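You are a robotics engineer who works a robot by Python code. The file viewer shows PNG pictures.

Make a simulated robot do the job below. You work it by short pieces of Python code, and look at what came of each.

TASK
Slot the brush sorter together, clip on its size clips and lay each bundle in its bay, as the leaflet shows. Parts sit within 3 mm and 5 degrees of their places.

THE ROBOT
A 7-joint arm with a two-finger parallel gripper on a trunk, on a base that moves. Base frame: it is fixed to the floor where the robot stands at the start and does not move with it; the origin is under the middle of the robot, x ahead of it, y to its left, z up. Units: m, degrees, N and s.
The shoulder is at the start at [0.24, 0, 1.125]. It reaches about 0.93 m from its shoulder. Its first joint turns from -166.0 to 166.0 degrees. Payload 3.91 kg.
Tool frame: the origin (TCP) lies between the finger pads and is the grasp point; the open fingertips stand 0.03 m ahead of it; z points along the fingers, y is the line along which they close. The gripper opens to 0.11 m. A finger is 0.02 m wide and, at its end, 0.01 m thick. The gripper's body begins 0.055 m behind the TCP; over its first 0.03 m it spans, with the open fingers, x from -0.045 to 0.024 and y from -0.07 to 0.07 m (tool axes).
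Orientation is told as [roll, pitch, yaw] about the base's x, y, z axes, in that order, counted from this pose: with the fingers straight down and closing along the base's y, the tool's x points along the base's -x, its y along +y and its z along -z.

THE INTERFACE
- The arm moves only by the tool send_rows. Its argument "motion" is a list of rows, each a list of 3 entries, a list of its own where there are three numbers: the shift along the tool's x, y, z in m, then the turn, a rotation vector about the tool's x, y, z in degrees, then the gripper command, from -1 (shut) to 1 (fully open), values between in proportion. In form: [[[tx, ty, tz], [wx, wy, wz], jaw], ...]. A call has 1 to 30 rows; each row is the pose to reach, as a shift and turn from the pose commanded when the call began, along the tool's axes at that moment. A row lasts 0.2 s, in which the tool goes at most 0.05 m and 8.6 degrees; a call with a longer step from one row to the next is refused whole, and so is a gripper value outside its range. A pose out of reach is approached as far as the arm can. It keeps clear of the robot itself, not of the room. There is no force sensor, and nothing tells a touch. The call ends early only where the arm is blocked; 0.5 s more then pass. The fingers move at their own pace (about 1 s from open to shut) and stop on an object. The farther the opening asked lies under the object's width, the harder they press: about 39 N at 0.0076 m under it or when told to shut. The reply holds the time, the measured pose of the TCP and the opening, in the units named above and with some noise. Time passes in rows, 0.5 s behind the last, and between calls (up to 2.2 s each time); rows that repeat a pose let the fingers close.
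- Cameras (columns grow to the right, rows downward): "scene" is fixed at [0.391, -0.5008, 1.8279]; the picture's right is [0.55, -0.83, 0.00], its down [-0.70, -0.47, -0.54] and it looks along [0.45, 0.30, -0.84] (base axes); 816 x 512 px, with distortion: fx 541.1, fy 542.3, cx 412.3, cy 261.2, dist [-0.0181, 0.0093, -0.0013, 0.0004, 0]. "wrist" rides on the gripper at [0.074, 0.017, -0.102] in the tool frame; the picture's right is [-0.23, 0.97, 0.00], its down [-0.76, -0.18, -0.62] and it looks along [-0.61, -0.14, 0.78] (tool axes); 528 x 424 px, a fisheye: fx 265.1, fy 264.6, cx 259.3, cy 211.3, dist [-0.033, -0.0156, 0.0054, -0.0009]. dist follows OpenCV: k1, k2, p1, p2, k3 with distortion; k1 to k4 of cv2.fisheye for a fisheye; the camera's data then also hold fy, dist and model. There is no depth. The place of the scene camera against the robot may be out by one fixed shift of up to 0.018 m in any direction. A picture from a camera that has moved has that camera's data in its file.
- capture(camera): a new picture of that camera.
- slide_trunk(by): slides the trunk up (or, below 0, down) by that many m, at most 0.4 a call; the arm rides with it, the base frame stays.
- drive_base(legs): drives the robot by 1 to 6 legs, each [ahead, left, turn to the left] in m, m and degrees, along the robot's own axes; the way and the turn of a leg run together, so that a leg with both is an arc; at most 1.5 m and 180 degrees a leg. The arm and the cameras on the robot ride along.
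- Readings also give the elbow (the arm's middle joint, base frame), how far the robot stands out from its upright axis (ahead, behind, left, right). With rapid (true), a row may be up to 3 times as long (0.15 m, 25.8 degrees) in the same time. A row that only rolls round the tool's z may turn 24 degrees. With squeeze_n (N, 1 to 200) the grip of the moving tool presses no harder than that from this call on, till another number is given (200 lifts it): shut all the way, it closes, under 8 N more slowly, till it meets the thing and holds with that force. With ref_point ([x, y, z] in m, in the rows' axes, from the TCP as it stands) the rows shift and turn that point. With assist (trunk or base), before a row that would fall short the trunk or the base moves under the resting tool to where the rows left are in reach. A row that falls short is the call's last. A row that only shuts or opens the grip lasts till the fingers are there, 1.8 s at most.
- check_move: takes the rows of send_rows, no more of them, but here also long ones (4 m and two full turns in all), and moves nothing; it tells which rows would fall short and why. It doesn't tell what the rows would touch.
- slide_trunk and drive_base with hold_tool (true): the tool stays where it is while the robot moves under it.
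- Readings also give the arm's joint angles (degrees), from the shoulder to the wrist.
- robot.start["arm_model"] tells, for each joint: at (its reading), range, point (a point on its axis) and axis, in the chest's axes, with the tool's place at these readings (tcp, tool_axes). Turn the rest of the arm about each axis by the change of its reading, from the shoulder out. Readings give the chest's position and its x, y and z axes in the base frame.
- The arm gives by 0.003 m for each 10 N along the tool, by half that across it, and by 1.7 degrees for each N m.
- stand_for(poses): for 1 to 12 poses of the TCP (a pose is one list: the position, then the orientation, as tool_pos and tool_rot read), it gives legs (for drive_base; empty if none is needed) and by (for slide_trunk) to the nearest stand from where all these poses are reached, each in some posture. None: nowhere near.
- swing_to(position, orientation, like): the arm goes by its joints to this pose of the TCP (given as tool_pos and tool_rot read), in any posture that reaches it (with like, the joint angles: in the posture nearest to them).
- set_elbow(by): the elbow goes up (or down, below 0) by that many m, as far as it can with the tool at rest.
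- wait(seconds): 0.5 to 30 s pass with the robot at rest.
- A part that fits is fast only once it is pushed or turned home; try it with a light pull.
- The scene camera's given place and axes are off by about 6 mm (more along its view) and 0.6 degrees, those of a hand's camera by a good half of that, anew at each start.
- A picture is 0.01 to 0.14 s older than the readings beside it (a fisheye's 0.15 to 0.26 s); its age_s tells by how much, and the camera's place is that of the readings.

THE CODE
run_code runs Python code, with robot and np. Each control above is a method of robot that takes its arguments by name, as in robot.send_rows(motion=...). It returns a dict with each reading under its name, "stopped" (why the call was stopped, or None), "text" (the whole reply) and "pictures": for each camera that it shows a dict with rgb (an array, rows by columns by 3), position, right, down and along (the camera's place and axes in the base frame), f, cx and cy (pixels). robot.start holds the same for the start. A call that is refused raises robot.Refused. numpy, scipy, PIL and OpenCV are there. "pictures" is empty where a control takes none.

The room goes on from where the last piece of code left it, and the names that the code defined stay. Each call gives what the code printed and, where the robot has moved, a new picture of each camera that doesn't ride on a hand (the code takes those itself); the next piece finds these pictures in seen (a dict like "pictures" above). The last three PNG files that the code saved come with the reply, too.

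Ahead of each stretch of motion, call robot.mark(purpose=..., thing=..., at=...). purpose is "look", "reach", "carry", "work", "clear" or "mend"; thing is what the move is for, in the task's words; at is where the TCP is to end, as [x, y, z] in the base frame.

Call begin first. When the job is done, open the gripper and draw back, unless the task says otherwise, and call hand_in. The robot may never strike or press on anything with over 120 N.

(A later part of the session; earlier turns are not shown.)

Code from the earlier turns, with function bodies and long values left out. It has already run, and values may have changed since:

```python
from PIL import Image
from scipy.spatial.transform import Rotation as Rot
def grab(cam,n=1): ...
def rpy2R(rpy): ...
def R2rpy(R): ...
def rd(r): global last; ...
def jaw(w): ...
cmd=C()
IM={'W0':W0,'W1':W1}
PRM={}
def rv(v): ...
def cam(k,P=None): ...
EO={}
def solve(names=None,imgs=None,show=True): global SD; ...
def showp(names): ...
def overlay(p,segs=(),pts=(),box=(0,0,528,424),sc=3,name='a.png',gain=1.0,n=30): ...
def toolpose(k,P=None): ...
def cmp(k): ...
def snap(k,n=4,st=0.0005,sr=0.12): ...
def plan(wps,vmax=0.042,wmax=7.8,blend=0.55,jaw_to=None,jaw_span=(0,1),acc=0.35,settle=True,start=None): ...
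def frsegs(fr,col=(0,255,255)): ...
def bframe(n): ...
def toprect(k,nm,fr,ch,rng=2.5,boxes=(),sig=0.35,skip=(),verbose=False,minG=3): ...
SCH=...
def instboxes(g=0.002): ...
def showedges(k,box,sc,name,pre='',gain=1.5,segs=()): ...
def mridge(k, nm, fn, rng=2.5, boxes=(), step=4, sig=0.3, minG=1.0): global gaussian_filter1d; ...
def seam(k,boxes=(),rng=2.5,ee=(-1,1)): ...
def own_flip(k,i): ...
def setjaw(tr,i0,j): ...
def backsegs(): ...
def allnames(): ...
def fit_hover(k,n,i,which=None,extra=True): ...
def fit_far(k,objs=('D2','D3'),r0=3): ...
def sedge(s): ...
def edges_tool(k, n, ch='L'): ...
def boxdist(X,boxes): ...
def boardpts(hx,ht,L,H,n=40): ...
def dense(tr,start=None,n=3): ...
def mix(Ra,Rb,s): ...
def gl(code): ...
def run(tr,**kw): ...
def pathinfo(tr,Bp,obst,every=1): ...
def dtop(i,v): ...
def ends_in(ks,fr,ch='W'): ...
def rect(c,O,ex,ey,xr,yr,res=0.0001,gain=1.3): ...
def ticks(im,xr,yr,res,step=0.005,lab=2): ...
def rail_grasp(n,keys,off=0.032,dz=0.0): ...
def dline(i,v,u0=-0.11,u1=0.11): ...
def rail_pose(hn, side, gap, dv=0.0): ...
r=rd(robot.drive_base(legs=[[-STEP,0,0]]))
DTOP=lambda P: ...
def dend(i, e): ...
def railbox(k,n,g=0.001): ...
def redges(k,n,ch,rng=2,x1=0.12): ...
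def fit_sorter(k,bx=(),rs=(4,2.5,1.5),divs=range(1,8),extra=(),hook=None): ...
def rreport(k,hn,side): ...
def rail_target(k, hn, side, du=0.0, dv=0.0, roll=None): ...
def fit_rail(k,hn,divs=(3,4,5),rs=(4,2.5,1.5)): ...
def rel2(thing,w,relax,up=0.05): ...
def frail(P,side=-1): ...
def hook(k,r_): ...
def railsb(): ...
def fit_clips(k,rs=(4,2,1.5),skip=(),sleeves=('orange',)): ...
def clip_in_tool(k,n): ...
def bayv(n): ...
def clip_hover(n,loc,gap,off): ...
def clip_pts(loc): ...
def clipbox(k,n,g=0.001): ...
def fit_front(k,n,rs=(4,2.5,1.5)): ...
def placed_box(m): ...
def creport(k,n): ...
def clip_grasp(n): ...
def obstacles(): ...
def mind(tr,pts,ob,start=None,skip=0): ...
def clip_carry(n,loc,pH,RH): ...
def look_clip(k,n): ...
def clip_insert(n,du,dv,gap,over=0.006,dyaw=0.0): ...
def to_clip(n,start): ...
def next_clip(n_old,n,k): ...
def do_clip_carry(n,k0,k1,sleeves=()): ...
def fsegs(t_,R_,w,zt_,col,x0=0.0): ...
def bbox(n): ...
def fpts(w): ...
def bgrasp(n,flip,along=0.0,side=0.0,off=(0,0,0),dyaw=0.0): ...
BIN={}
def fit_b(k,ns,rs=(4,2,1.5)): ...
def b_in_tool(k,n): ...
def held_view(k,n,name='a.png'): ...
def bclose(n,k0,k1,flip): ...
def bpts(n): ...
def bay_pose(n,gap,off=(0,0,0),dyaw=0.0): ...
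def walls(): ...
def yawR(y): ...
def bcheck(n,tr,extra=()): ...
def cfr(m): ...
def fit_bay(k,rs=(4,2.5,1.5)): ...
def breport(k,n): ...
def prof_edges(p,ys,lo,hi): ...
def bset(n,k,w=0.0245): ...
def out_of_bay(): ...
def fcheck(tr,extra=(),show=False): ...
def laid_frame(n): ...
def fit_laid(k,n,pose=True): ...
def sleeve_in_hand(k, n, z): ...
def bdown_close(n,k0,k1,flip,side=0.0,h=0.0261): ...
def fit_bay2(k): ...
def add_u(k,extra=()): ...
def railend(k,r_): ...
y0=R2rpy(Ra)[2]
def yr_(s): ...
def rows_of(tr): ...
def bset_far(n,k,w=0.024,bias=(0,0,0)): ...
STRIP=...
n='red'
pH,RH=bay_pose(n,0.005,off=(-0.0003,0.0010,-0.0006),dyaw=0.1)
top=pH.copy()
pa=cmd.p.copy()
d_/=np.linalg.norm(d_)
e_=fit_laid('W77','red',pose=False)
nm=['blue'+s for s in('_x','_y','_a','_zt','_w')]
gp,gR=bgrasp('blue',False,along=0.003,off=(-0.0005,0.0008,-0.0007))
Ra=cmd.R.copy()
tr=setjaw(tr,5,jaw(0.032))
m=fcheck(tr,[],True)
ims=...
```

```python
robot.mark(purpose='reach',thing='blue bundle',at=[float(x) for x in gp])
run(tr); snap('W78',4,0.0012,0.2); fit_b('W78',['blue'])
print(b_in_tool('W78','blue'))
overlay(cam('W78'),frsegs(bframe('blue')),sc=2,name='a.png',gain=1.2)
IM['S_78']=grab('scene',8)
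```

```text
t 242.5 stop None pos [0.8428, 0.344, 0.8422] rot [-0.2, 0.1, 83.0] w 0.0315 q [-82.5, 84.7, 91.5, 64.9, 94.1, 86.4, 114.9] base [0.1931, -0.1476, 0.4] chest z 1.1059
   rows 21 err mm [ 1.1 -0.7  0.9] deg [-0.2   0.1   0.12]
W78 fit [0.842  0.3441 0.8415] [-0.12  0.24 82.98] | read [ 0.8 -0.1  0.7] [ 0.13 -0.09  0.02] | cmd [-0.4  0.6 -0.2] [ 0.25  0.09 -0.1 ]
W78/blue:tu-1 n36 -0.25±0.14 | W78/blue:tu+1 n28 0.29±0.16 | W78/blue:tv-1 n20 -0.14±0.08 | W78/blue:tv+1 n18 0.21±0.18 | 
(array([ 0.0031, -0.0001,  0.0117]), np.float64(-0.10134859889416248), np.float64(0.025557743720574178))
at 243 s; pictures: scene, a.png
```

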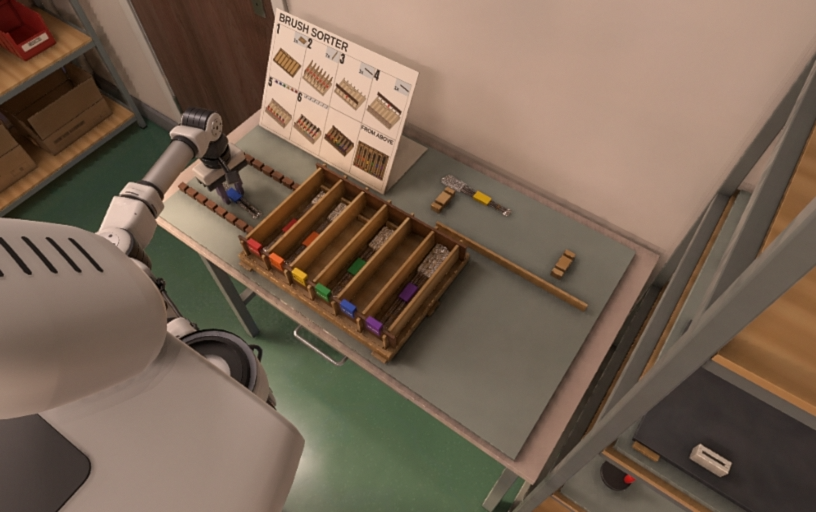

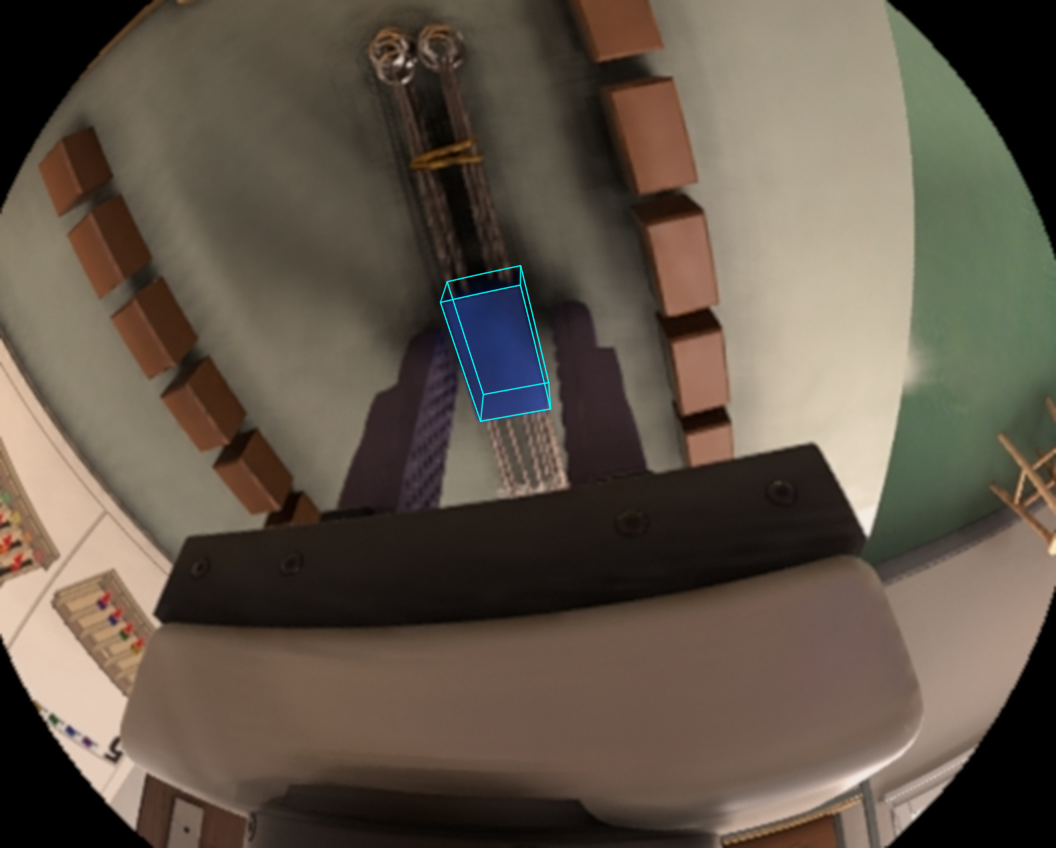

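```python
bclose('blue','W78','W79',False); n='blue'
assert 0.018<last['width']<0.022
BIN[n]['loc'][0]=sleeve_in_hand('W79',n,BIN[n]['loc'][2])
pH,RH=bay_pose(n,0.005,off=(-0.0001,0.0007,-0.0008),dyaw=0.0); top=pH.copy(); top[2]=0.95
pa=cmd.p.copy(); Ra=cmd.R.copy()
tr=plan([(pa+[0,0,0.02],Ra,0.025),(pa+[0,-0.012,0.095],mix(Ra,RH,0.03)),(pa+[0,-0.075,0.113],mix(Ra,RH,0.18)),(top+[0,0.03,0.008],mix(Ra,RH,0.97)),(top+[0,0,0.004],RH,0.035),(top-[0,0,0.03],RH,0.02),(pH,RH,0.02)])
print(len(tr)); m=bcheck(n,tr); assert min(m)>0.002 and len(tr)<=30
res=robot.check_move(motion=rows_of(tr))['text']; print(res); assert 'every row' in res
robot.mark(purpose='carry',thing='blue bundle',at=[float(x) for x in pH])
run(tr); snap('W80',6,0.0012,0.2); fit_bay2('W80'); sleeve_in_hand('W80',n,BIN[n]['loc'][2]); breport('W80',n); showedges('W80',(0,0,528,300),2.8,'b.png',gain=1.6)
```

```text
in tool [ 3.14 -0.14 11.67] da -0.1 h 0.0256
t 243.3 stop None pos [0.8426, 0.344, 0.8424] rot [-0.1, 0.0, 83.0] w 0.02 q [-82.5, 84.7, 91.5, 64.9, 94.1, 86.4, 114.8] base [0.1931, -0.1476, 0.4] chest z 1.1059
   rows 1 err mm [ 0.9 -0.7  1.1] deg [-0.1   0.    0.12]
sleeve x mm 3.05 {-1: np.float64(-0.41222272010836153), 1: np.float64(0.4026497748958475)}
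22
[0.842 0.344 0.851] [ 0.   0.  82.8] 0.0643 0.1338
[0.842 0.342 0.873] [ 0.   0.  82.4] 0.0623 0.1336
[0.842 0.335 0.91 ] [ 0.   0.  80.9] 0.0554 0.1347
[0.842 0.315 0.938] [ 0.   0.  76.9] 0.0401 0.1229
[0.842 0.28  0.95 ] [ 0.   0.  69.7] 0.0291 0.0893
[0.841 0.241 0.954] [ 0.   0.  62.1] 0.0314 0.0553
[0.841 0.201 0.955] [ 0.   0.  54.5] 0.0345 0.036
[0.84  0.161 0.955] [ 0.   0.  46.8] 0.0351 0.0362
[0.839 0.121 0.956] [ 0.   0.  39.2] 0.031 0.0367
[0.839 0.082 0.956] [ 0.   0.  31.6] 0.0288 0.037
[0.838 0.042 0.957] [ 0.   0.  23.9] 0.0279 0.0375
[0.837 0.002 0.957] [ 0.   0.  16.3] 0.0278 0.0379
[ 0.837 -0.038  0.958] [0.  0.1 8.7] 0.0281 0.0384
[ 0.836 -0.076  0.957] [0.  0.1 2. ] 0.0278 0.0382
[ 0.836 -0.103  0.95 ] [ 0.   0.1 -1.3] 0.0207 0.0309
[ 0.836 -0.11   0.933] [ 0.   0.1 -1.9] 0.0054 0.0159
[ 0.836 -0.11   0.914] [ 0.   0.1 -1.9] 0.004 0.0074
[ 0.836 -0.11   0.894] [ 0.   0.1 -1.9] 0.004 0.0046
[ 0.836 -0.11   0.88 ] [ 0.   0.1 -1.9] 0.0041 0.003
[ 0.836 -0.11   0.873] [ 0.   0.1 -1.9] 0.0068 0.003
[ 0.836 -0.11   0.872] [ 0.   0.1 -1.9] 0.0098 0.003
[ 0.836 -0.11   0.872] [ 0.   0.1 -1.9] 0.0098 0.003
every row is in reach
t 247.8 stop None pos [0.8371, -0.1107, 0.8722] rot [-0.1, 0.0, -2.0] w 0.0199 q [-66.4, 88.6, 92.0, 122.6, 92.1, 89.0, 126.3] base [0.1931, -0.1476, 0.4] chest z 1.0941
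   rows 22 err mm [ 0.9 -0.8  0.1] deg [-0.13 -0.06 -0.08]
W80 fit [ 0.8375 -0.1116  0.8737] [-0.1  0.2 -2.1] | read [-0.4  0.9 -1.5] [-0.01 -0.19  0.1 ] | cmd [-1.4  1.7 -1.6] [ 0.12 -0.13  0.17]
W80/dt3-1 n60 -0.22±0.15 | W80/dt3+1 n55 -0.20±0.06 | W80/dt4-1 n69 0.22±0.10 | W80/dt4+1 n69 0.47±0.13 | W80/dt5-1 n71 -0.55±0.16 | W80/dt5+1 n77 0.02±0.16 | W80/dt6-1 n63 0.37±0.20 | W80/dt7-1 n25 -0.16±0.07 | W80/Ppurple:tu-1 n19 -0.08±0.27 | 
sleeve x mm 3.2 {-1: np.float64(-0.3456003409108796), 1: np.float64(0.3400133150884318)}
sleeve du,dv,gap [ 1.25 -1.02  5.79] yaw -0.17
at 248 s; pictures: scene, a.png, b.png
```

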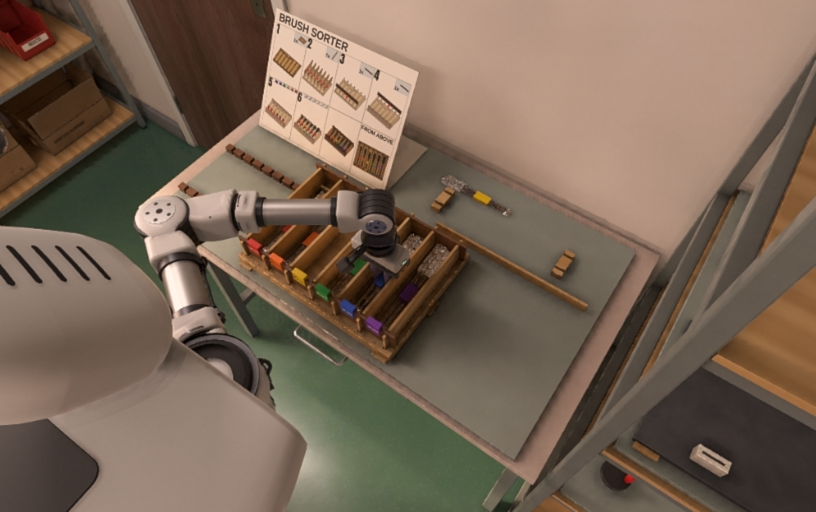

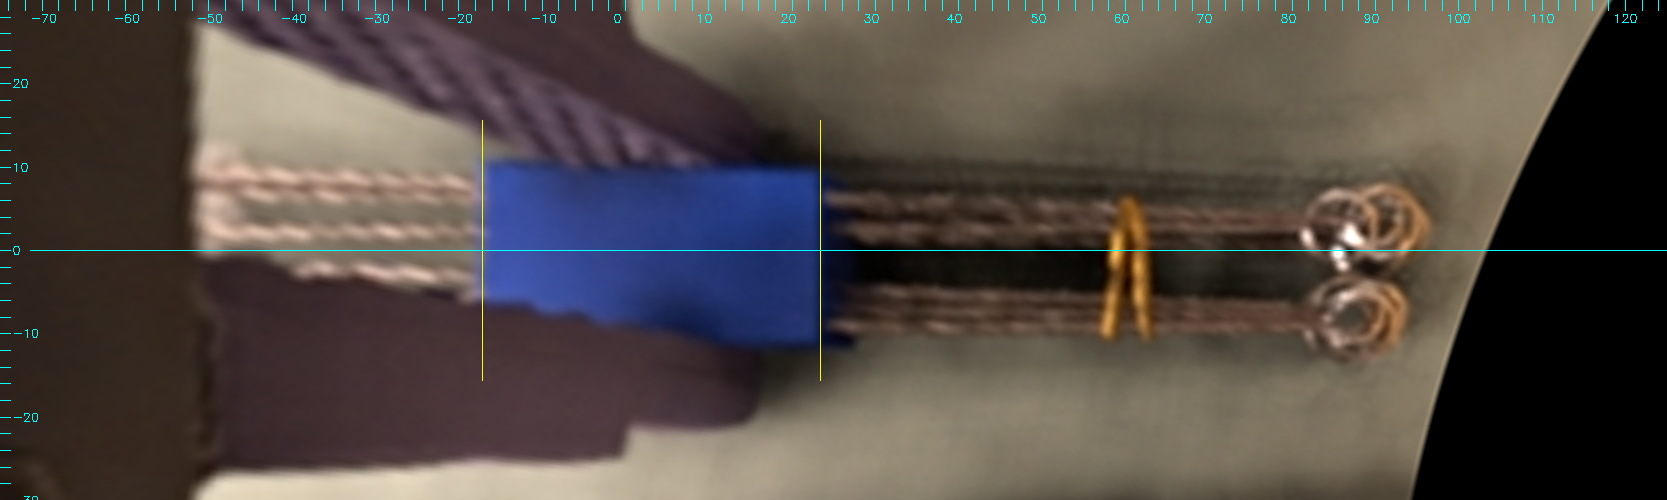

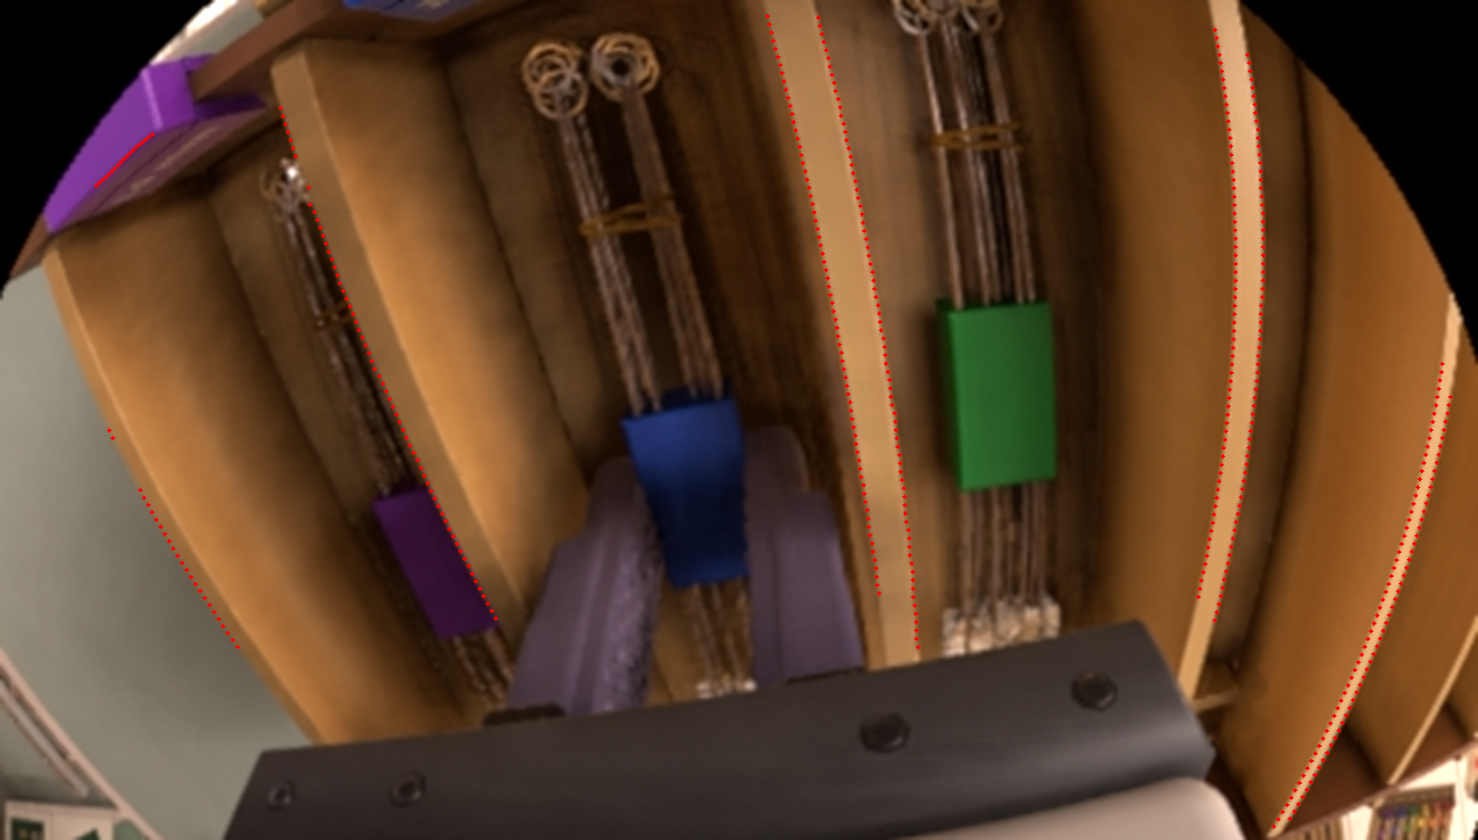

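```python
bset('blue','W80',w=0.024)
snap('W81',4,0.0012,0.2); fit_bay2('W81'); e_=fit_laid('W81','blue',pose=False); 
fit_laid('W81','green',pose=False)
assert max(e_)<0.0022
STEP=0.05
gp,gR=bgrasp('yellow',False,along=0.003,side=-0.0004,off=(-0.0006,0.0008,-0.0003))
pre=gp+[-STEP,0,0.045]; Ra=cmd.R.copy()
tr=plan(out_of_bay()+[(cmd.p+[0.025,-0.004,0.085],mix(Ra,gR,0.12)),(np.array([1.04,-0.152,0.948]),mix(Ra,gR,0.78)),(pre,gR)],wmax=8.3,settle=False)
tr=setjaw(tr,5,jaw(0.033))
m=fcheck(tr,[STRIP],True); assert m>0.0005
res=robot.check_move(motion=rows_of(tr))['text']; print(res); assert 'every row' in res
robot.mark(purpose='reach',thing='yellow bundle',at=[float(x) for x in gp])
run(tr); e0=np.array(last['tool_pos'])-cmd.p; r0_=np.array(last['tool_pos']); y0=last['tool_rot'][2]
r=rd(robot.drive_base(legs=[[STEP,0,0]]))
cmd.p=cmd.p+(np.array(r['tool_pos'])-r0_); cmd.R=rv([0,0,np.radians(r['tool_rot'][2]-y0)])@cmd.R
snap('W82',4,0.002,0.3); fit_b('W82',['yellow']); print(b_in_tool('W82','yellow'))
overlay(cam('W82'),frsegs(bframe('yellow')),sc=2,name='a.png',gain=1.2)
```

```text
sleeve du,dv,gap [ 1.25 -1.02  5.79] yaw -0.17
t 248.4 stop None pos [0.8357, -0.1095, 0.8685] rot [-0.1, 0.0, -2.0] w 0.0199 q [-66.7, 88.4, 92.6, 122.6, 92.7, 88.7, 126.4] base [0.1931, -0.1476, 0.4] chest z 1.0943
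   rows 2 err mm [ 0.8 -0.7  2.5] deg [-0.13 -0.06 -0.25]
t 249.1 stop None pos [0.8357, -0.1093, 0.8684] rot [0.1, 0.0, -1.7] w 0.0241 q [-66.7, 88.4, 92.6, 122.7, 92.7, 88.7, 126.0] base [0.1931, -0.1476, 0.4] chest z 1.0941
   rows 1 err mm [ 0.8 -0.5  2.4] deg [ 0.07 -0.06  0.05]
W81 fit [ 0.8346 -0.1094  0.8683] [ 0.12  0.2  -1.64] | read [1.1 0.1 0.1] [-0.02 -0.2  -0.06] | cmd [ 0.3  0.6 -2.3] [-0.09 -0.13 -0.11]
W81/dt3-1 n59 -0.22±0.17 | W81/dt3+1 n55 -0.16±0.09 | W81/dt4-1 n68 0.20±0.11 | W81/dt4+1 n67 0.46±0.13 | W81/dt5-1 n66 -0.56±0.15 | W81/dt5+1 n76 0.08±0.17 | W81/dt6-1 n64 0.42±0.18 | W81/dt7-1 n19 -0.14±0.07 | W81/Rbot-1 n12 -0.01±0.11 | 
blue laid du,dv mm -1.52 1.55 yaw -0.02
W81/Lblue:tu-1 n10 -0.02±0.14 | W81/Lblue:tu+1 n10 0.02±0.19 | W81/Lblue:tv-1 n20 -0.17±0.09 | W81/Lblue:tv+1 n12 0.27±0.15 | 
green laid du,dv mm -1.6 0.55 yaw -0.35
W81/Lgreen:tu-1 n37 -0.37±0.31 | W81/Lgreen:tu+1 n37 0.50±0.36 | W81/Lgreen:tv-1 n20 -0.35±0.14 | W81/Lgreen:tv+1 n17 0.40±0.11 | 
[ 0.8349 -0.1088  0.8772] [ 0.   0.1 -1.7] 24.0 0.0002
[ 0.8351 -0.1088  0.9018] [ 0.   0.1 -1.7] 24.0 0.0002
[ 0.8388 -0.1094  0.9348] [ 0.   0.1 -0.1] 24.0 0.0047
[ 0.8537 -0.1119  0.9481] [0.  0.1 6.1] 24.0 0.0211
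[ 0.8758 -0.1163  0.9505] [ 0.   0.1 14.1] 24.0 0.0302
[ 0.9004 -0.1216  0.9503] [ 0.   0.  22.2] 33.0 0.0315
[ 0.9252 -0.127   0.9499] [ 0.   0.  30.3] 33.0 0.0311
[ 0.95   -0.1324  0.9495] [ 0.   0.  38.4] 33.0 0.0308
[ 0.9748 -0.1378  0.9491] [ 0.   0.  46.5] 33.0 0.0305
[ 0.9996 -0.1432  0.9487] [ 0.   0.  54.6] 33.0 0.0301
[ 1.0247 -0.1486  0.9473] [ 0.   0.  62.7] 33.0 0.0289
[ 1.0524 -0.1541  0.9365] [ 0.   0.  70.8] 33.0 0.0283
[ 1.0836 -0.1598  0.9133] [ 0.   0.  78.9] 33.0 0.0439
[ 1.1058 -0.1638  0.8956] [ 0.   0.  84.6] 33.0 0.0498
[ 1.1169 -0.1658  0.8867] [ 0.   0.  87.4] 33.0 0.0535
Traceback (most recent call last):
  File "code168", line 10, in <module>
    m=fcheck(tr,[STRIP],True); assert m>0.0005
                                      ^^^^^^^^
AssertionError
at 249 s; pictures: scene
```

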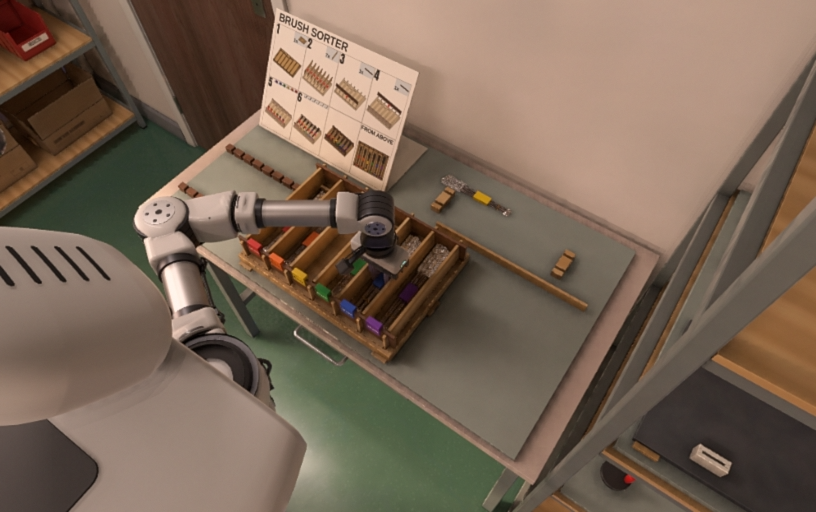

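```python
tr2=[(p+np.array([0,-0.0005,0]) if i<3 else p,R,j) for i,(p,R,j) in enumerate(tr)]
for p,R,j in tr2: print(np.round(p,4),np.round(R2rpy(R),1),round(j,2))
print(robot.check_move(motion=rows_of(tr2))['text'] if isinstance(robot.check_move(motion=rows_of(tr2)),dict) else None)
print(STRIP)
```

```text
[ 0.8349 -0.1093  0.8772] [ 0.   0.1 -1.7] -0.56
[ 0.8351 -0.1093  0.9018] [ 0.   0.1 -1.7] -0.56
[ 0.8388 -0.1099  0.9348] [ 0.   0.1 -0.1] -0.56
[ 0.8537 -0.1119  0.9481] [0.  0.1 6.1] -0.56
[ 0.8758 -0.1163  0.9505] [ 0.   0.1 14.1] -0.56
[ 0.9004 -0.1216  0.9503] [ 0.   0.  22.2] -0.4
[ 0.9252 -0.127   0.9499] [ 0.   0.  30.3] -0.4
[ 0.95   -0.1324  0.9495] [ 0.   0.  38.4] -0.4
[ 0.9748 -0.1378  0.9491] [ 0.   0.  46.5] -0.4
[ 0.9996 -0.1432  0.9487] [ 0.   0.  54.6] -0.4
[ 1.0247 -0.1486  0.9473] [ 0.   0.  62.7] -0.4
[ 1.0524 -0.1541  0.9365] [ 0.   0.  70.8] -0.4
[ 1.0836 -0.1598  0.9133] [ 0.   0.  78.9] -0.4
[ 1.1058 -0.1638  0.8956] [ 0.   0.  84.6] -0.4
[ 1.1169 -0.1658  0.8867] [ 0.   0.  87.4] -0.4
every row is in reach
(array([ 1.0279, -0.3146,  0.8283]), array([[ 0.0331, -0.9995,  0.    ],
       [ 0.9995,  0.0331,  0.    ],
       [ 0.    ,  0.    ,  1.    ]]), array([0.187 , 0.0032, 0.0125]))
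at 249 s; pictures: scene
```

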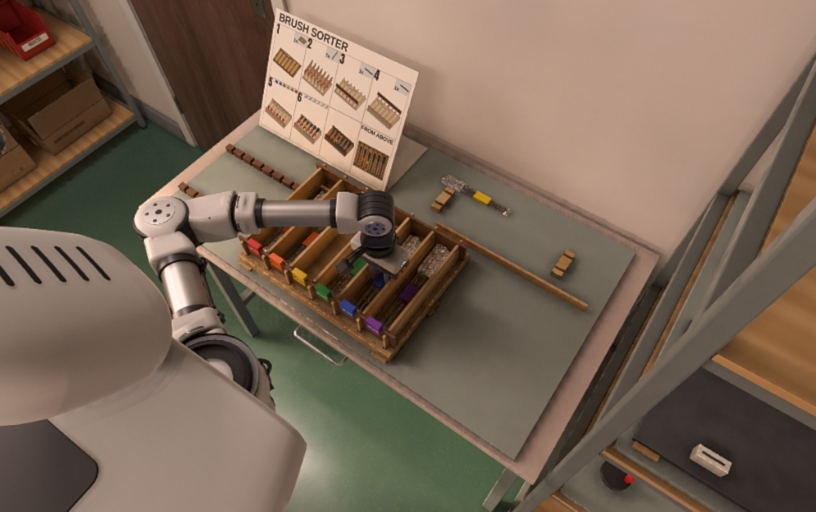

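```python
print(list(IM.keys())[-12:])
print(PRM['yellow_x'],PRM['yellow_y'],np.degrees(PRM['yellow_a']),PRM['yellow_zt'])
print('fcheck',fcheck(tr2))
```

```text
['W71', 'W72', 'W73', 'W74', 'W75', 'W76', 'W77', 'W78', 'S_78', 'W79', 'W80', 'W81']
1.1669645065114302 -0.16960356096771104 87.43530426069579 0.8265911094441795
fcheck 0.0003264323867904575
at 249 s; pictures: none, as the robot has not moved
```

```python
ps=grab('scene',6); IM['S_82']=ps
c=cam('S_82')
overlay(c,frsegs(bframe('yellow')) if True else (),box=(420,160,540,230),sc=9,name='a.png')
```

```text
at 249 s; pictures: a.png
```

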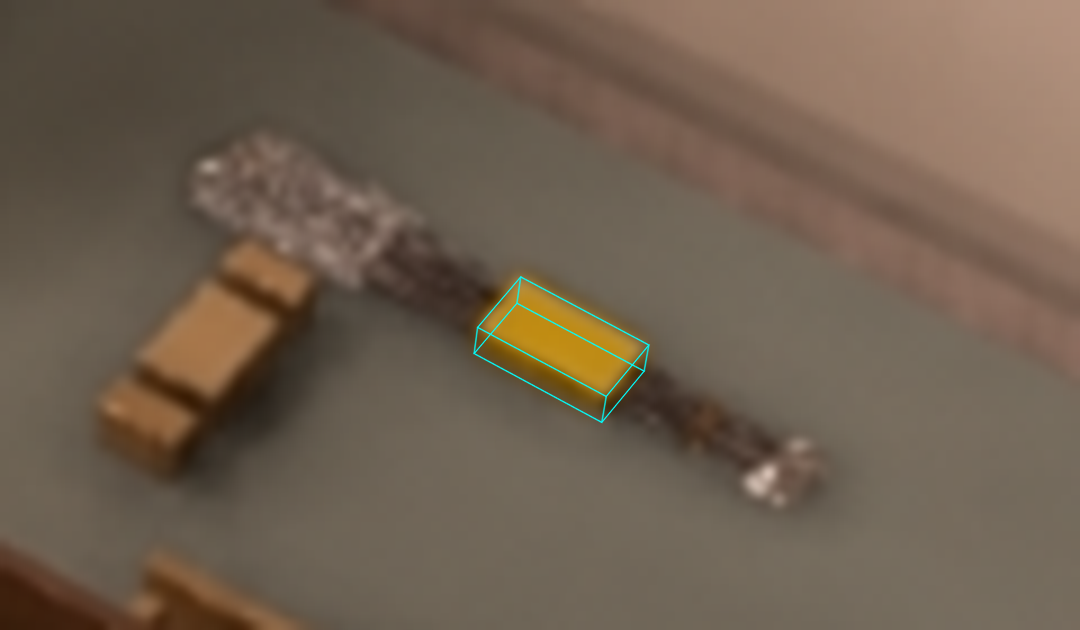

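```python
print({k:v for k,v in last.items() if k not in('pictures','text')})
robot.mark(purpose='reach',thing='yellow bundle',at=[float(x) for x in gp])
r=run(tr2+[tr2[-1]][:0])
print(r['text'])
```

```text
{'stopped': None, 't': 249.1, 'tool_pos': [0.8357, -0.1093, 0.8684], 'tool_rot': [0.1, 0.0, -1.7], 'width': 0.0241, 'joint angles': [-66.7, 88.4, 92.6, 122.7, 92.7, 88.7, 126.0], 'elbow': [0.6015, 0.1679, 1.0853], "joints allow a turn about the tool's z of": [40.0, -300.0], 'trunk travel left (down, up)': [-0.609, 0.073], 'robot x, y, heading': [0.1931, -0.1476, 0.4], 'stands out': [0.695, 0.34, 0.382, 0.34], 'chest position': [0.3315, -0.1498, 1.0941], 'chest axes': [[1.0, 0.0062, 0.0004], [-0.0062, 1.0, 0.0], [-0.0004, 0.0, 1.0]]}
t 252.6 stop None pos [1.1177, -0.1655, 0.8878] rot [0.2, 0.0, 87.5] w 0.0333 q [-21.8, 91.4, 93.8, 47.3, 86.3, 88.5, 67.5] base [0.1931, -0.1476, 0.4] chest z 1.0941
   rows 15 err mm [0.8 0.3 1.1] deg [0.2  0.   0.06]
t: 252.6
tool_pos: [1.1177, -0.1655, 0.8878]
tool_rot: [0.2, 0.0, 87.5]
width: 0.0333
joint angles: [-21.8, 91.4, 93.8, 47.3, 86.3, 88.5, 67.5]
elbow: [0.7777, -0.0456, 1.0992]
joints allow a turn about the tool's z of: [100.0, -240.0]
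trunk travel left (down, up): [-0.609, 0.073]
robot x, y, heading: [0.1931, -0.1476, 0.4]
stands out: [0.984, 0.34, 0.34, 0.34]
chest position: [0.3317, -0.1497, 1.0941]
chest axes: [[1.0, 0.0062, 0.0001], [-0.0062, 1.0, -0.0001], [-0.0001, 0.0001, 1.0]]
at 253 s; pictures: scene
```

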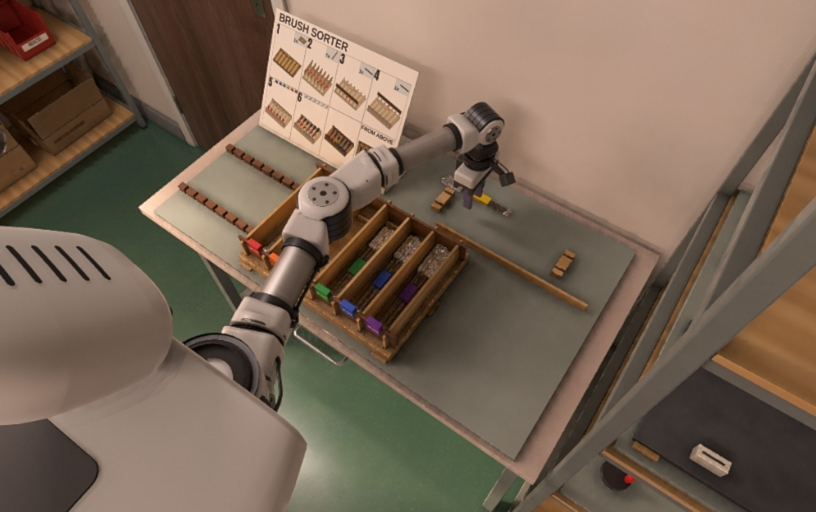

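```python
c=cam('S_82')
def rayz(c,uv,z):
    x=(uv[0]-c['cx'])/c['f']; y=(uv[1]-c['cy'])/c['f']
    d=np.array(c['right'])*x+np.array(c['down'])*y+np.array(c['along']); t=(z-c['position'][2])/d[2]; return c['position']+t*d
for uv in[(141,209),(530,488),(300,325)]: print('edge',rayz(c,uv,0.813).round(3))
for z in(0.78,0.74,0.70): print('handle',rayz(c,(296,336),z).round(3),rayz(c,(338,364),z).round(3))
print('leg',rayz(c,(255,335),0).round(3), rayz(c,(490,508),0).round(3))
```

```text
edge [0.694 0.508 0.813]
edge [ 0.643 -0.565  0.813]
edge [ 0.665 -0.016  0.813]
handle [ 0.65 -0.01  0.78] [ 0.649 -0.124  0.78 ]
handle [0.66  0.009 0.74 ] [ 0.659 -0.11   0.74 ]
handle [0.67  0.027 0.7  ] [ 0.669 -0.096  0.7  ]
leg [0.767 0.479 0.   ] [ 0.729 -0.541  0.   ]
at 253 s; pictures: none, as the robot has not moved
```

```python
before=np.array(last['tool_pos']); Rb_=rpy2R(last['tool_rot'])
robot.mark(purpose='reach',thing='yellow bundle',at=[float(x) for x in gp])
r=rd(robot.drive_base(legs=[[0.05,0,0]]))
cmd.p=cmd.p+np.array(r['tool_pos'])-before; cmd.R=rv([0,0,np.radians(r['tool_rot'][2]-R2rpy(Rb_)[2])])@cmd.R
print(cmd.p,R2rpy(cmd.R))
p=snap('W82',4,0.002,0.25)
overlay(cam('W82'),frsegs(bframe('yellow')),sc=2,gain=1.4)
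```

```text
t 253.7 stop None pos [1.1679, -0.165, 0.8858] rot [0.2, 0.0, 87.4] w 0.0333 q [-22.0, 91.4, 93.8, 47.7, 86.4, 88.4, 67.4] base [0.2378, -0.151, 0.4] chest z 1.0955
[ 1.1671 -0.1653  0.8847] [ 0.      0.     87.3353]
at 254 s; pictures: scene, a.png
```

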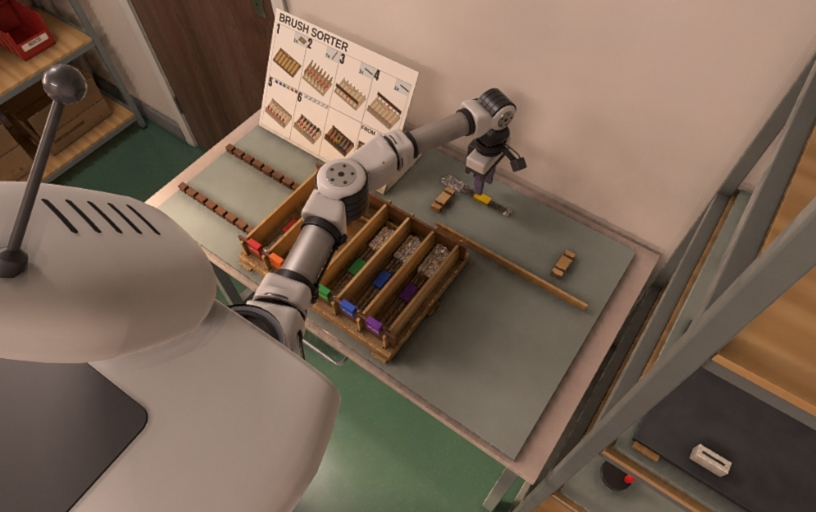

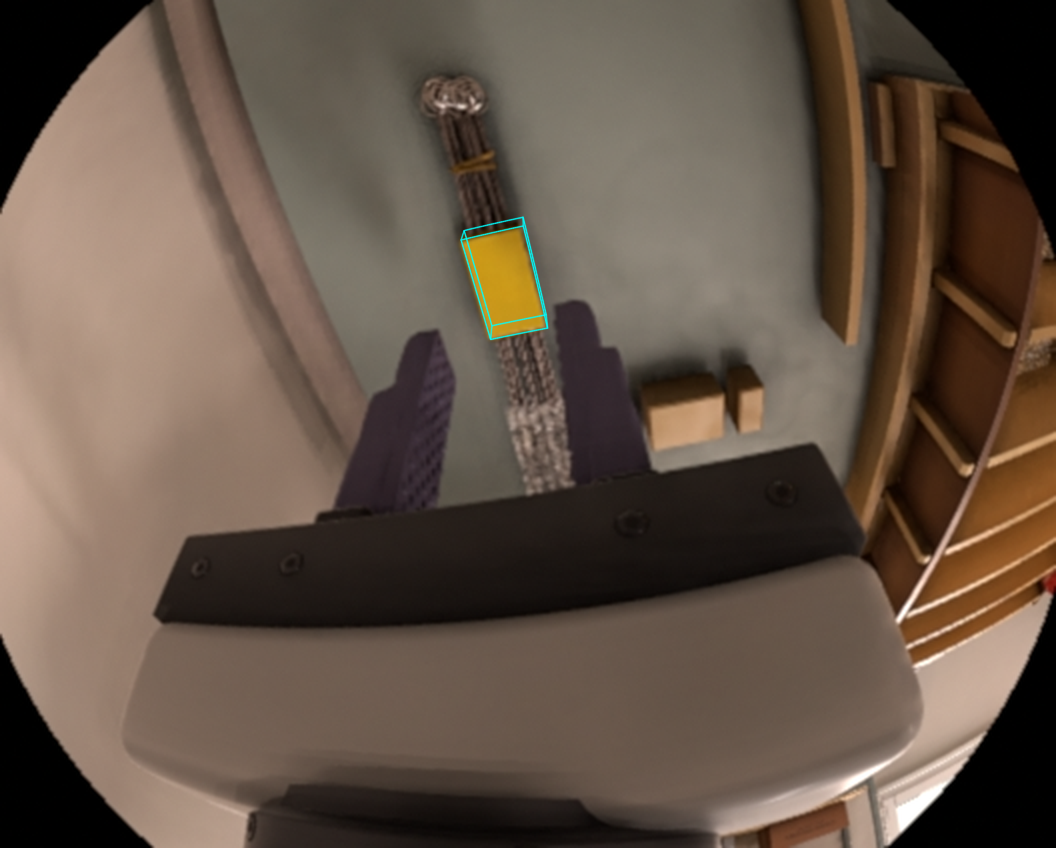

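```python
fit_b('W82',['yellow'])
l,da,h0=b_in_tool('W82','yellow'); print((l*1000).round(2),da,h0)
print(toolpose('W82')[0], PRM['yellow_x'],PRM['yellow_y'],PRM['yellow_zt'],PRM['yellow_w'],PRM['yellow_hh'],PRM['zt'])
overlay(cam('W82'),frsegs(bframe('yellow')),box=(190,80,330,200),sc=7,gain=1.4)
print({n:(np.round(BIN[n]['loc'],4),round(BIN[n]['h'],4)) for n in BIN})
```

```text
W82 fit [ 1.1676 -0.1659  0.8874] [ 0.24 -0.01 87.35] | read [ 0.3  0.9 -1.6] [-0.01 -0.04  0.05] | cmd [-0.5  0.5 -2.7] [-0.02 -0.24 -0.02]
W82/yellow:tu-1 n30 -0.16±0.11 | W82/yellow:tu+1 n27 0.19±0.30 | W82/yellow:tv-1 n16 0.06±0.15 | W82/yellow:tv+1 n14 -0.01±0.10 | 
[ 3.78  0.23 60.86] 0.08140157208343624 0.07154479951026749
[ 1.1676 -0.1659  0.8874] 1.1669645065114302 -0.16960356096771104 0.8265911094441795 0.021604925563813795 0.011 0.8159024502858666
{'green': (array([0.0032, 0.0005, 0.014 ]), np.float64(0.0253)), 'purple': (array([0.0029, 0.    , 0.0123]), 0.0261), 'orange': (array([-0.003 , -0.0005,  0.0144]), np.float64(0.026)), 'red': (array([-0.016 , -0.0001,  0.0163]), np.float64(0.0256)), 'blue': (array([ 0.0031, -0.0001,  0.0117]), np.float64(0.0256))}
at 254 s; pictures: a.png
```

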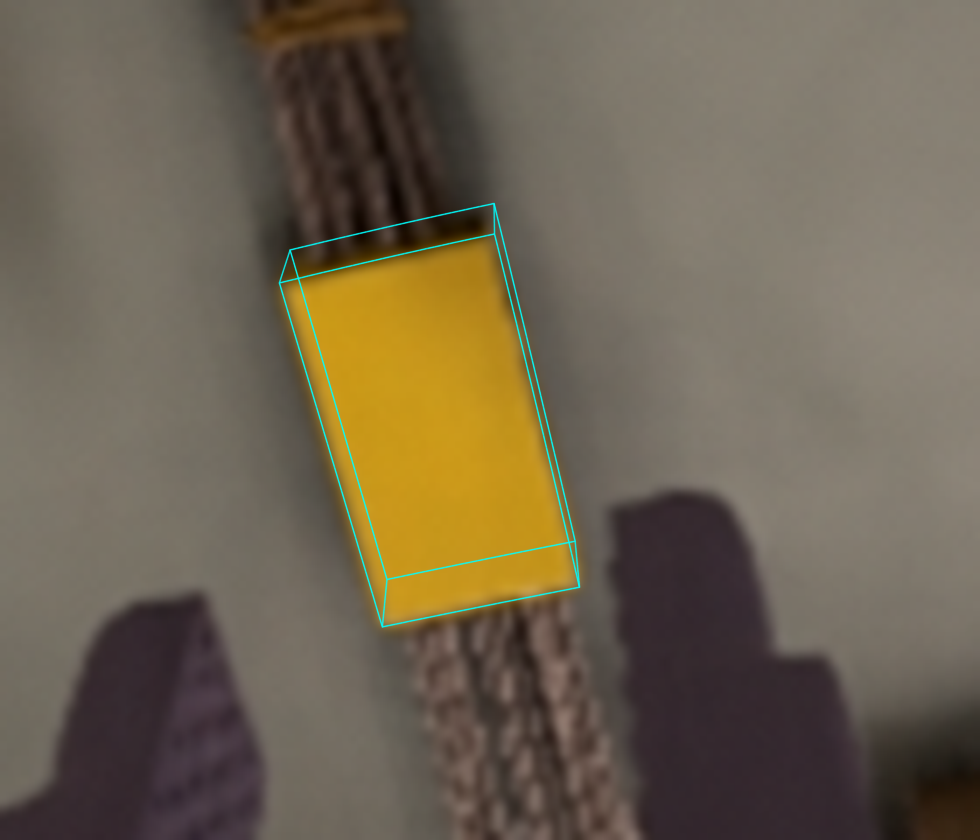

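```python
x=bdown_close('yellow','W82','W83',False,side=-0.0004,h=0.0268)
print(BIN['yellow'], x)
cmp('W83')
```

```text
t 256.3 stop None pos [1.1656, -0.1663, 0.8423] rot [0.2, -0.1, 87.4] w 0.0203 q [-21.8, 88.0, 95.3, 47.3, 87.8, 85.0, 67.5] base [0.238, -0.151, 0.4] chest z 1.0957
   rows 7 err mm [-1.7 -1.   2.3] deg [ 0.2  -0.1  -0.02]
sleeve x mm 3.06 {-1: np.float64(-0.5655865595536839), 1: np.float64(0.569737081813387)}
{'loc': array([0.0038, 0.0002, 0.0161]), 'h': 0.0268, 'flip': False} 0.003059807358707224
W83 fit [ 1.1668 -0.1659  0.842 ] [ 0.25 -0.1  87.43] | read [-1.2 -0.4  0.3] [-0.01 -0.05 -0.03] | cmd [ 0.5  0.6 -2.1] [-0.11 -0.24 -0.02]
at 256 s; pictures: scene, a.png
```

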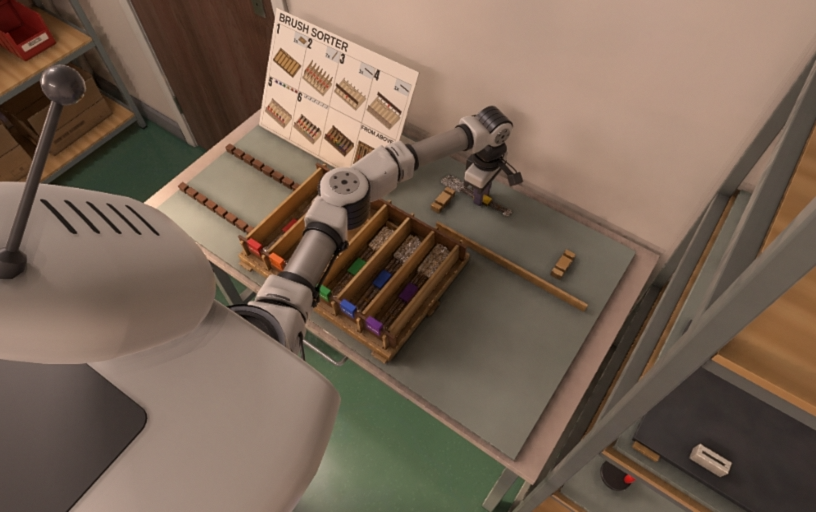

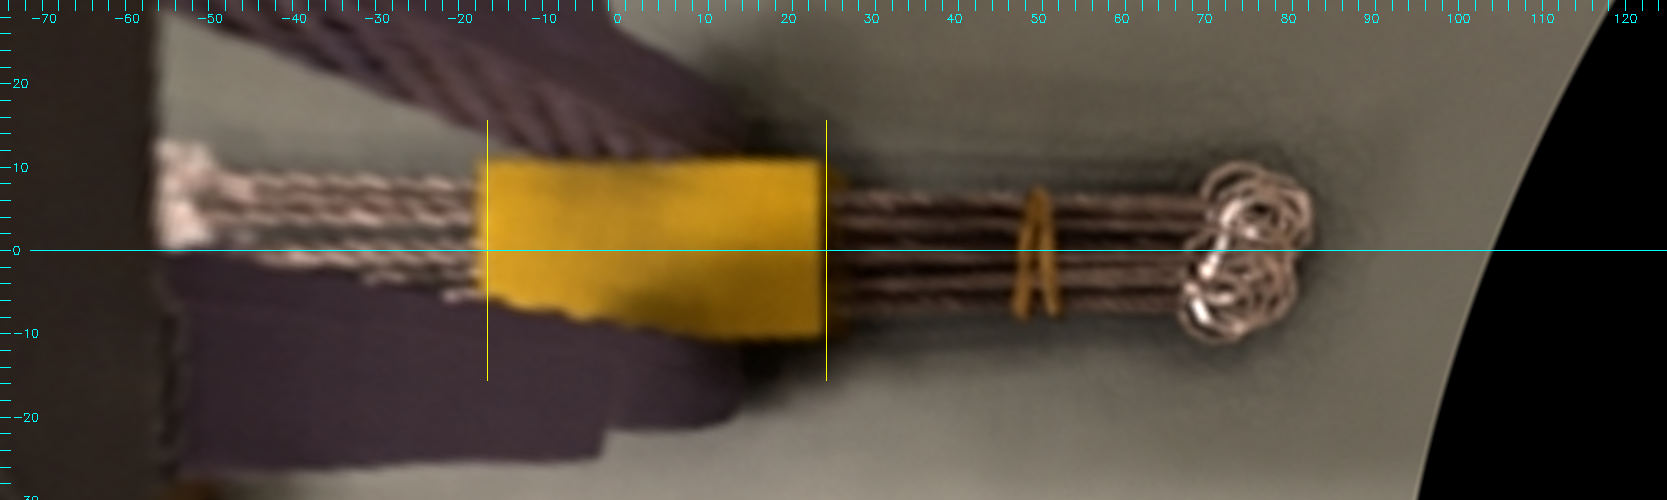

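```python
BIN['yellow']['loc'][0]=0.0034; BIN['yellow']['h']=0.0263; BIN['yellow']['loc'][2]=0.0156
OFF=np.array([-0.0004,0.0007,-0.0018])
pe,Re=bay_pose('yellow',0.005,off=OFF)
pa=cmd.p.copy(); Ra=cmd.R.copy()
ph=pe.copy(); ph[2]=0.950
Rm=Rot.from_rotvec([0,0,np.radians(-20)]).as_matrix()@Ra
wps=[(pa+[0,0,0.04],Ra,0.028),(np.array([1.10,-0.135,0.962]),Rm),(ph+[0.012,-0.006,0.010],Re),(ph+[0,0,-0.012],Re,0.03),(pe+[0,0,0.02],Re,0.024),(pe,Re,0.014)]
tr=plan(wps,blend=0.45)
print(len(tr),pe)
print(bcheck('yellow',tr))
for p,R,j in tr:
    X=p+bpts('yellow')@R.T; print(X[:,0].max().round(3),X[:,1].max().round(3),X[:,2].min().round(3),end=' | ')
print(robot.check_move(motion=rows_of(tr))['text'])
```

```text
21 [0.824  0.0185 0.872 ]
[ 1.167 -0.165  0.85 ] [ 0.   0.  87.4] 0.1606 0.1086
[ 1.166 -0.165  0.87 ] [ 0.  0. 87.] 0.1598 0.1089
[ 1.151 -0.158  0.899] [ 0.   0.  82.6] 0.141 0.1049
[ 1.126 -0.147  0.93 ] [ 0.   0.  75.1] 0.1045 0.1027
[ 1.099 -0.134  0.956] [ 0.   0.  67.4] 0.0763 0.0928
[ 1.071 -0.119  0.962] [ 0.   0.  59.7] 0.0559 0.0748
[ 1.041 -0.102  0.962] [ 0.   0.  51.9] 0.0411 0.0503
[ 1.011 -0.085  0.961] [ 0.   0.  44.1] 0.0408 0.0427
[ 0.982 -0.069  0.961] [ 0.   0.  36.3] 0.0406 0.0424
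[ 0.952 -0.052  0.961] [ 0.   0.  28.5] 0.0403 0.0422
[ 0.922 -0.036  0.961] [ 0.   0.  20.7] 0.04 0.0418
[ 0.893 -0.019  0.96 ] [ 0.   0.  12.9] 0.0398 0.0416
[ 0.863 -0.003  0.96 ] [0.  0.1 5.1] 0.0394 0.0412
[0.837 0.012 0.954] [ 0.   0.1 -0.9] 0.0294 0.0353
[0.825 0.018 0.932] [ 0.   0.1 -1.9] 0.0059 0.0157
[0.824 0.018 0.908] [ 0.   0.1 -1.9] 0.0042 0.0075
[0.824 0.018 0.888] [ 0.   0.1 -1.9] 0.0042 0.003
[0.824 0.018 0.878] [ 0.   0.1 -1.9] 0.004 0.003
[0.824 0.018 0.873] [ 0.   0.1 -1.9] 0.004 0.003
[0.824 0.018 0.872] [ 0.   0.1 -1.9] 0.004 0.003
[0.824 0.018 0.872] [ 0.   0.1 -1.9] 0.004 0.003
(np.float64(0.004014738003815882), np.float64(0.002966017660819099))
1.188 -0.055 0.823 | 1.188 -0.054 0.843 | 1.181 -0.047 0.873 | 1.169 -0.037 0.904 | 1.156 -0.027 0.93 | 1.14 -0.016 0.935 | 1.121 -0.006 0.935 | 1.101 0.002 0.935 | 1.079 0.009 0.935 | 1.056 0.014 0.935 | 1.03 0.018 0.934 | 1.003 0.021 0.934 | 0.973 0.023 0.934 | 0.947 0.027 0.928 | 0.935 0.032 0.906 | 0.934 0.033 0.882 | 0.934 0.033 0.862 | 0.934 0.033 0.851 | 0.934 0.033 0.846 | 0.934 0.033 0.846 | 0.934 0.033 0.846 | every row is in reach
at 256 s; pictures: scene
```

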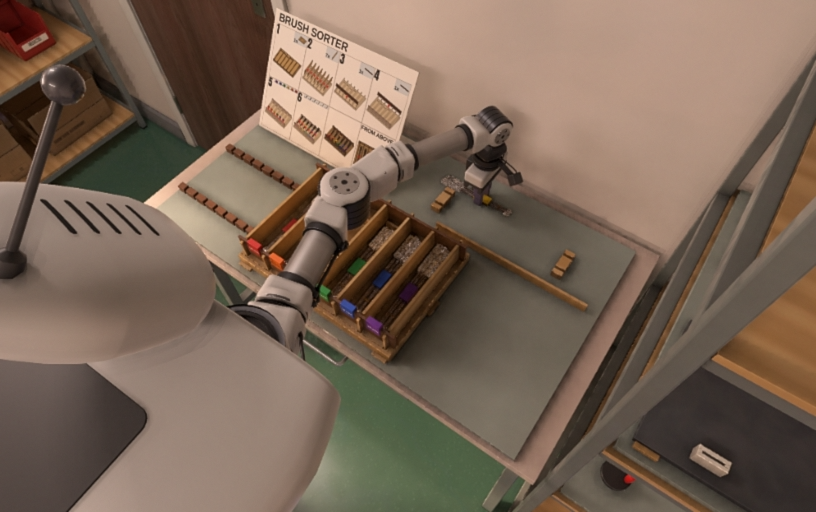

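```python
wps=[(pa+[0,0,0.05],Ra,0.028),(np.array([1.10,-0.14,0.962]),Rm),(ph+[0.004,-0.002,0.012],Re),(ph+[0,0,-0.012],Re,0.02),(pe+[0,0,0.02],Re,0.022),(pe,Re,0.014)]
tr=plan(wps,blend=0.45)
a,b=bcheck('yellow',tr); assert a>0.0035 and b>0.0028
robot.mark(purpose='carry',thing='yellow bundle',at=[float(x) for x in pe-[0,0,0.005]])
r=run(tr)
p=snap('W84',4,0.002,0.25)
fit_bay2('W84'); breport('W84','yellow')
print(sleeve_in_hand('W84','yellow',0.0156))
Image.fromarray(np.clip(p['rgbf']*1.6,0,255).astype(np.uint8)).resize((1056,848),Image.LANCZOS).save('b.png')
held_view('W84','yellow')
```

```text
[ 1.167 -0.165  0.85 ] [ 0.   0.  87.4] 0.1607 0.1086
[ 1.167 -0.165  0.869] [ 0.   0.  87.3] 0.1605 0.1092
[ 1.159 -0.162  0.897] [ 0.   0.  84.9] 0.1521 0.1113
[ 1.135 -0.153  0.925] [ 0.   0.  77.8] 0.1177 0.1068
[ 1.109 -0.143  0.951] [ 0.   0.  70.1] 0.0856 0.099
[ 1.08  -0.128  0.962] [ 0.   0.  62.3] 0.0599 0.0797
[ 1.05  -0.111  0.962] [ 0.   0.  54.6] 0.0434 0.0581
[ 1.02  -0.094  0.962] [ 0.   0.  46.9] 0.0415 0.0434
[ 0.989 -0.076  0.962] [ 0.   0.  39.2] 0.0415 0.0433
[ 0.959 -0.059  0.962] [ 0.   0.  31.5] 0.0414 0.0432
[ 0.929 -0.041  0.962] [ 0.   0.  23.7] 0.0414 0.0432
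[ 0.898 -0.024  0.962] [ 0.  0. 16.] 0.0413 0.0431
[ 0.868 -0.007  0.962] [0.  0.1 8.3] 0.0413 0.0431
[0.84  0.01  0.961] [0.  0.1 1.1] 0.0363 0.0418
[0.826 0.017 0.948] [ 0.   0.1 -1.8] 0.0194 0.0306
[0.824 0.018 0.928] [ 0.   0.1 -1.9] 0.0043 0.0119
[0.824 0.018 0.907] [ 0.   0.1 -1.9] 0.0042 0.0075
[0.824 0.018 0.888] [ 0.   0.1 -1.9] 0.0042 0.003
[0.824 0.018 0.878] [ 0.   0.1 -1.9] 0.004 0.003
[0.824 0.018 0.873] [ 0.   0.1 -1.9] 0.004 0.003
[0.824 0.018 0.872] [ 0.   0.1 -1.9] 0.004 0.003
[0.824 0.018 0.872] [ 0.   0.1 -1.9] 0.004 0.003
t 260.9 stop None pos [0.824, 0.0178, 0.8745] rot [0.1, 0.3, -1.7] w 0.0203 q [-89.3, 87.4, 90.9, 127.6, 92.5, 91.3, 143.9] base [0.238, -0.151, 0.4] chest z 1.0922
   rows 22 err mm [-0.  -0.7  2.5] deg [0.07 0.24 0.22]
W84 fit [0.8232 0.0169 0.8746] [ 0.15  0.47 -1.73] | read [ 0.8  0.9 -0.1] [-0.05 -0.16  0.03] | cmd [ 0.8  1.6 -2.6] [-0.13 -0.4  -0.19]
W84/dt1-1 n64 -0.07±0.10 | W84/dt1+1 n24 -0.04±0.36 | W84/dt2-1 n65 0.10±0.06 | W84/dt2+1 n67 0.32±0.19 | W84/dt3-1 n64 -0.54±0.14 | W84/dt3+1 n73 -0.02±0.16 | W84/dt4-1 n53 0.44±0.17 | W84/dt5-1 n51 -0.14±0.05 | W84/Pyellow:tu-1 n55 -0.22±0.21 | W84/Pyellow:tu+1 n5 1.50±0.07 | W84/Pyellow:tv-1 n11 -0.93±0.36 | W84/Pgreen:tu-1 n21 -1.18±0.93 | W84/Pgreen:tu+1 n30 -0.01±0.12 | W84/Pgreen:tv-1 n9 0.70±0.11 | 
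dropped ['Pyellow:tu+1', 'Pyellow:tv-1', 'Pgreen:tu-1']
W84 fit [0.8233 0.0169 0.8746] [ 0.16  0.5  -1.72] | read [ 0.7  0.9 -0.1] [-0.07 -0.2   0.02] | cmd [ 0.7  1.6 -2.6] [-0.15 -0.43 -0.2 ]
W84/dt1-1 n64 -0.10±0.13 | W84/dt1+1 n24 -0.03±0.36 | W84/dt2-1 n65 0.10±0.06 | W84/dt2+1 n67 0.31±0.19 | W84/dt3-1 n64 -0.46±0.13 | W84/dt3+1 n73 0.02±0.16 | W84/dt4-1 n53 0.51±0.17 | W84/dt5-1 n51 -0.14±0.05 | W84/Pyellow:tu-1 n55 -0.10±0.21 | W84/Pgreen:tu+1 n30 0.10±0.12 | W84/Pgreen:tv-1 n9 0.60±0.11 | 
sleeve du,dv,gap [-1.31 -0.89  5.84] yaw 0.21
sleeve x mm 3.46 {-1: np.float64(-0.3631413174827664), 1: np.float64(0.358719490572149)}
0.003455644206712117
at 261 s; pictures: scene, b.png, a.png
```

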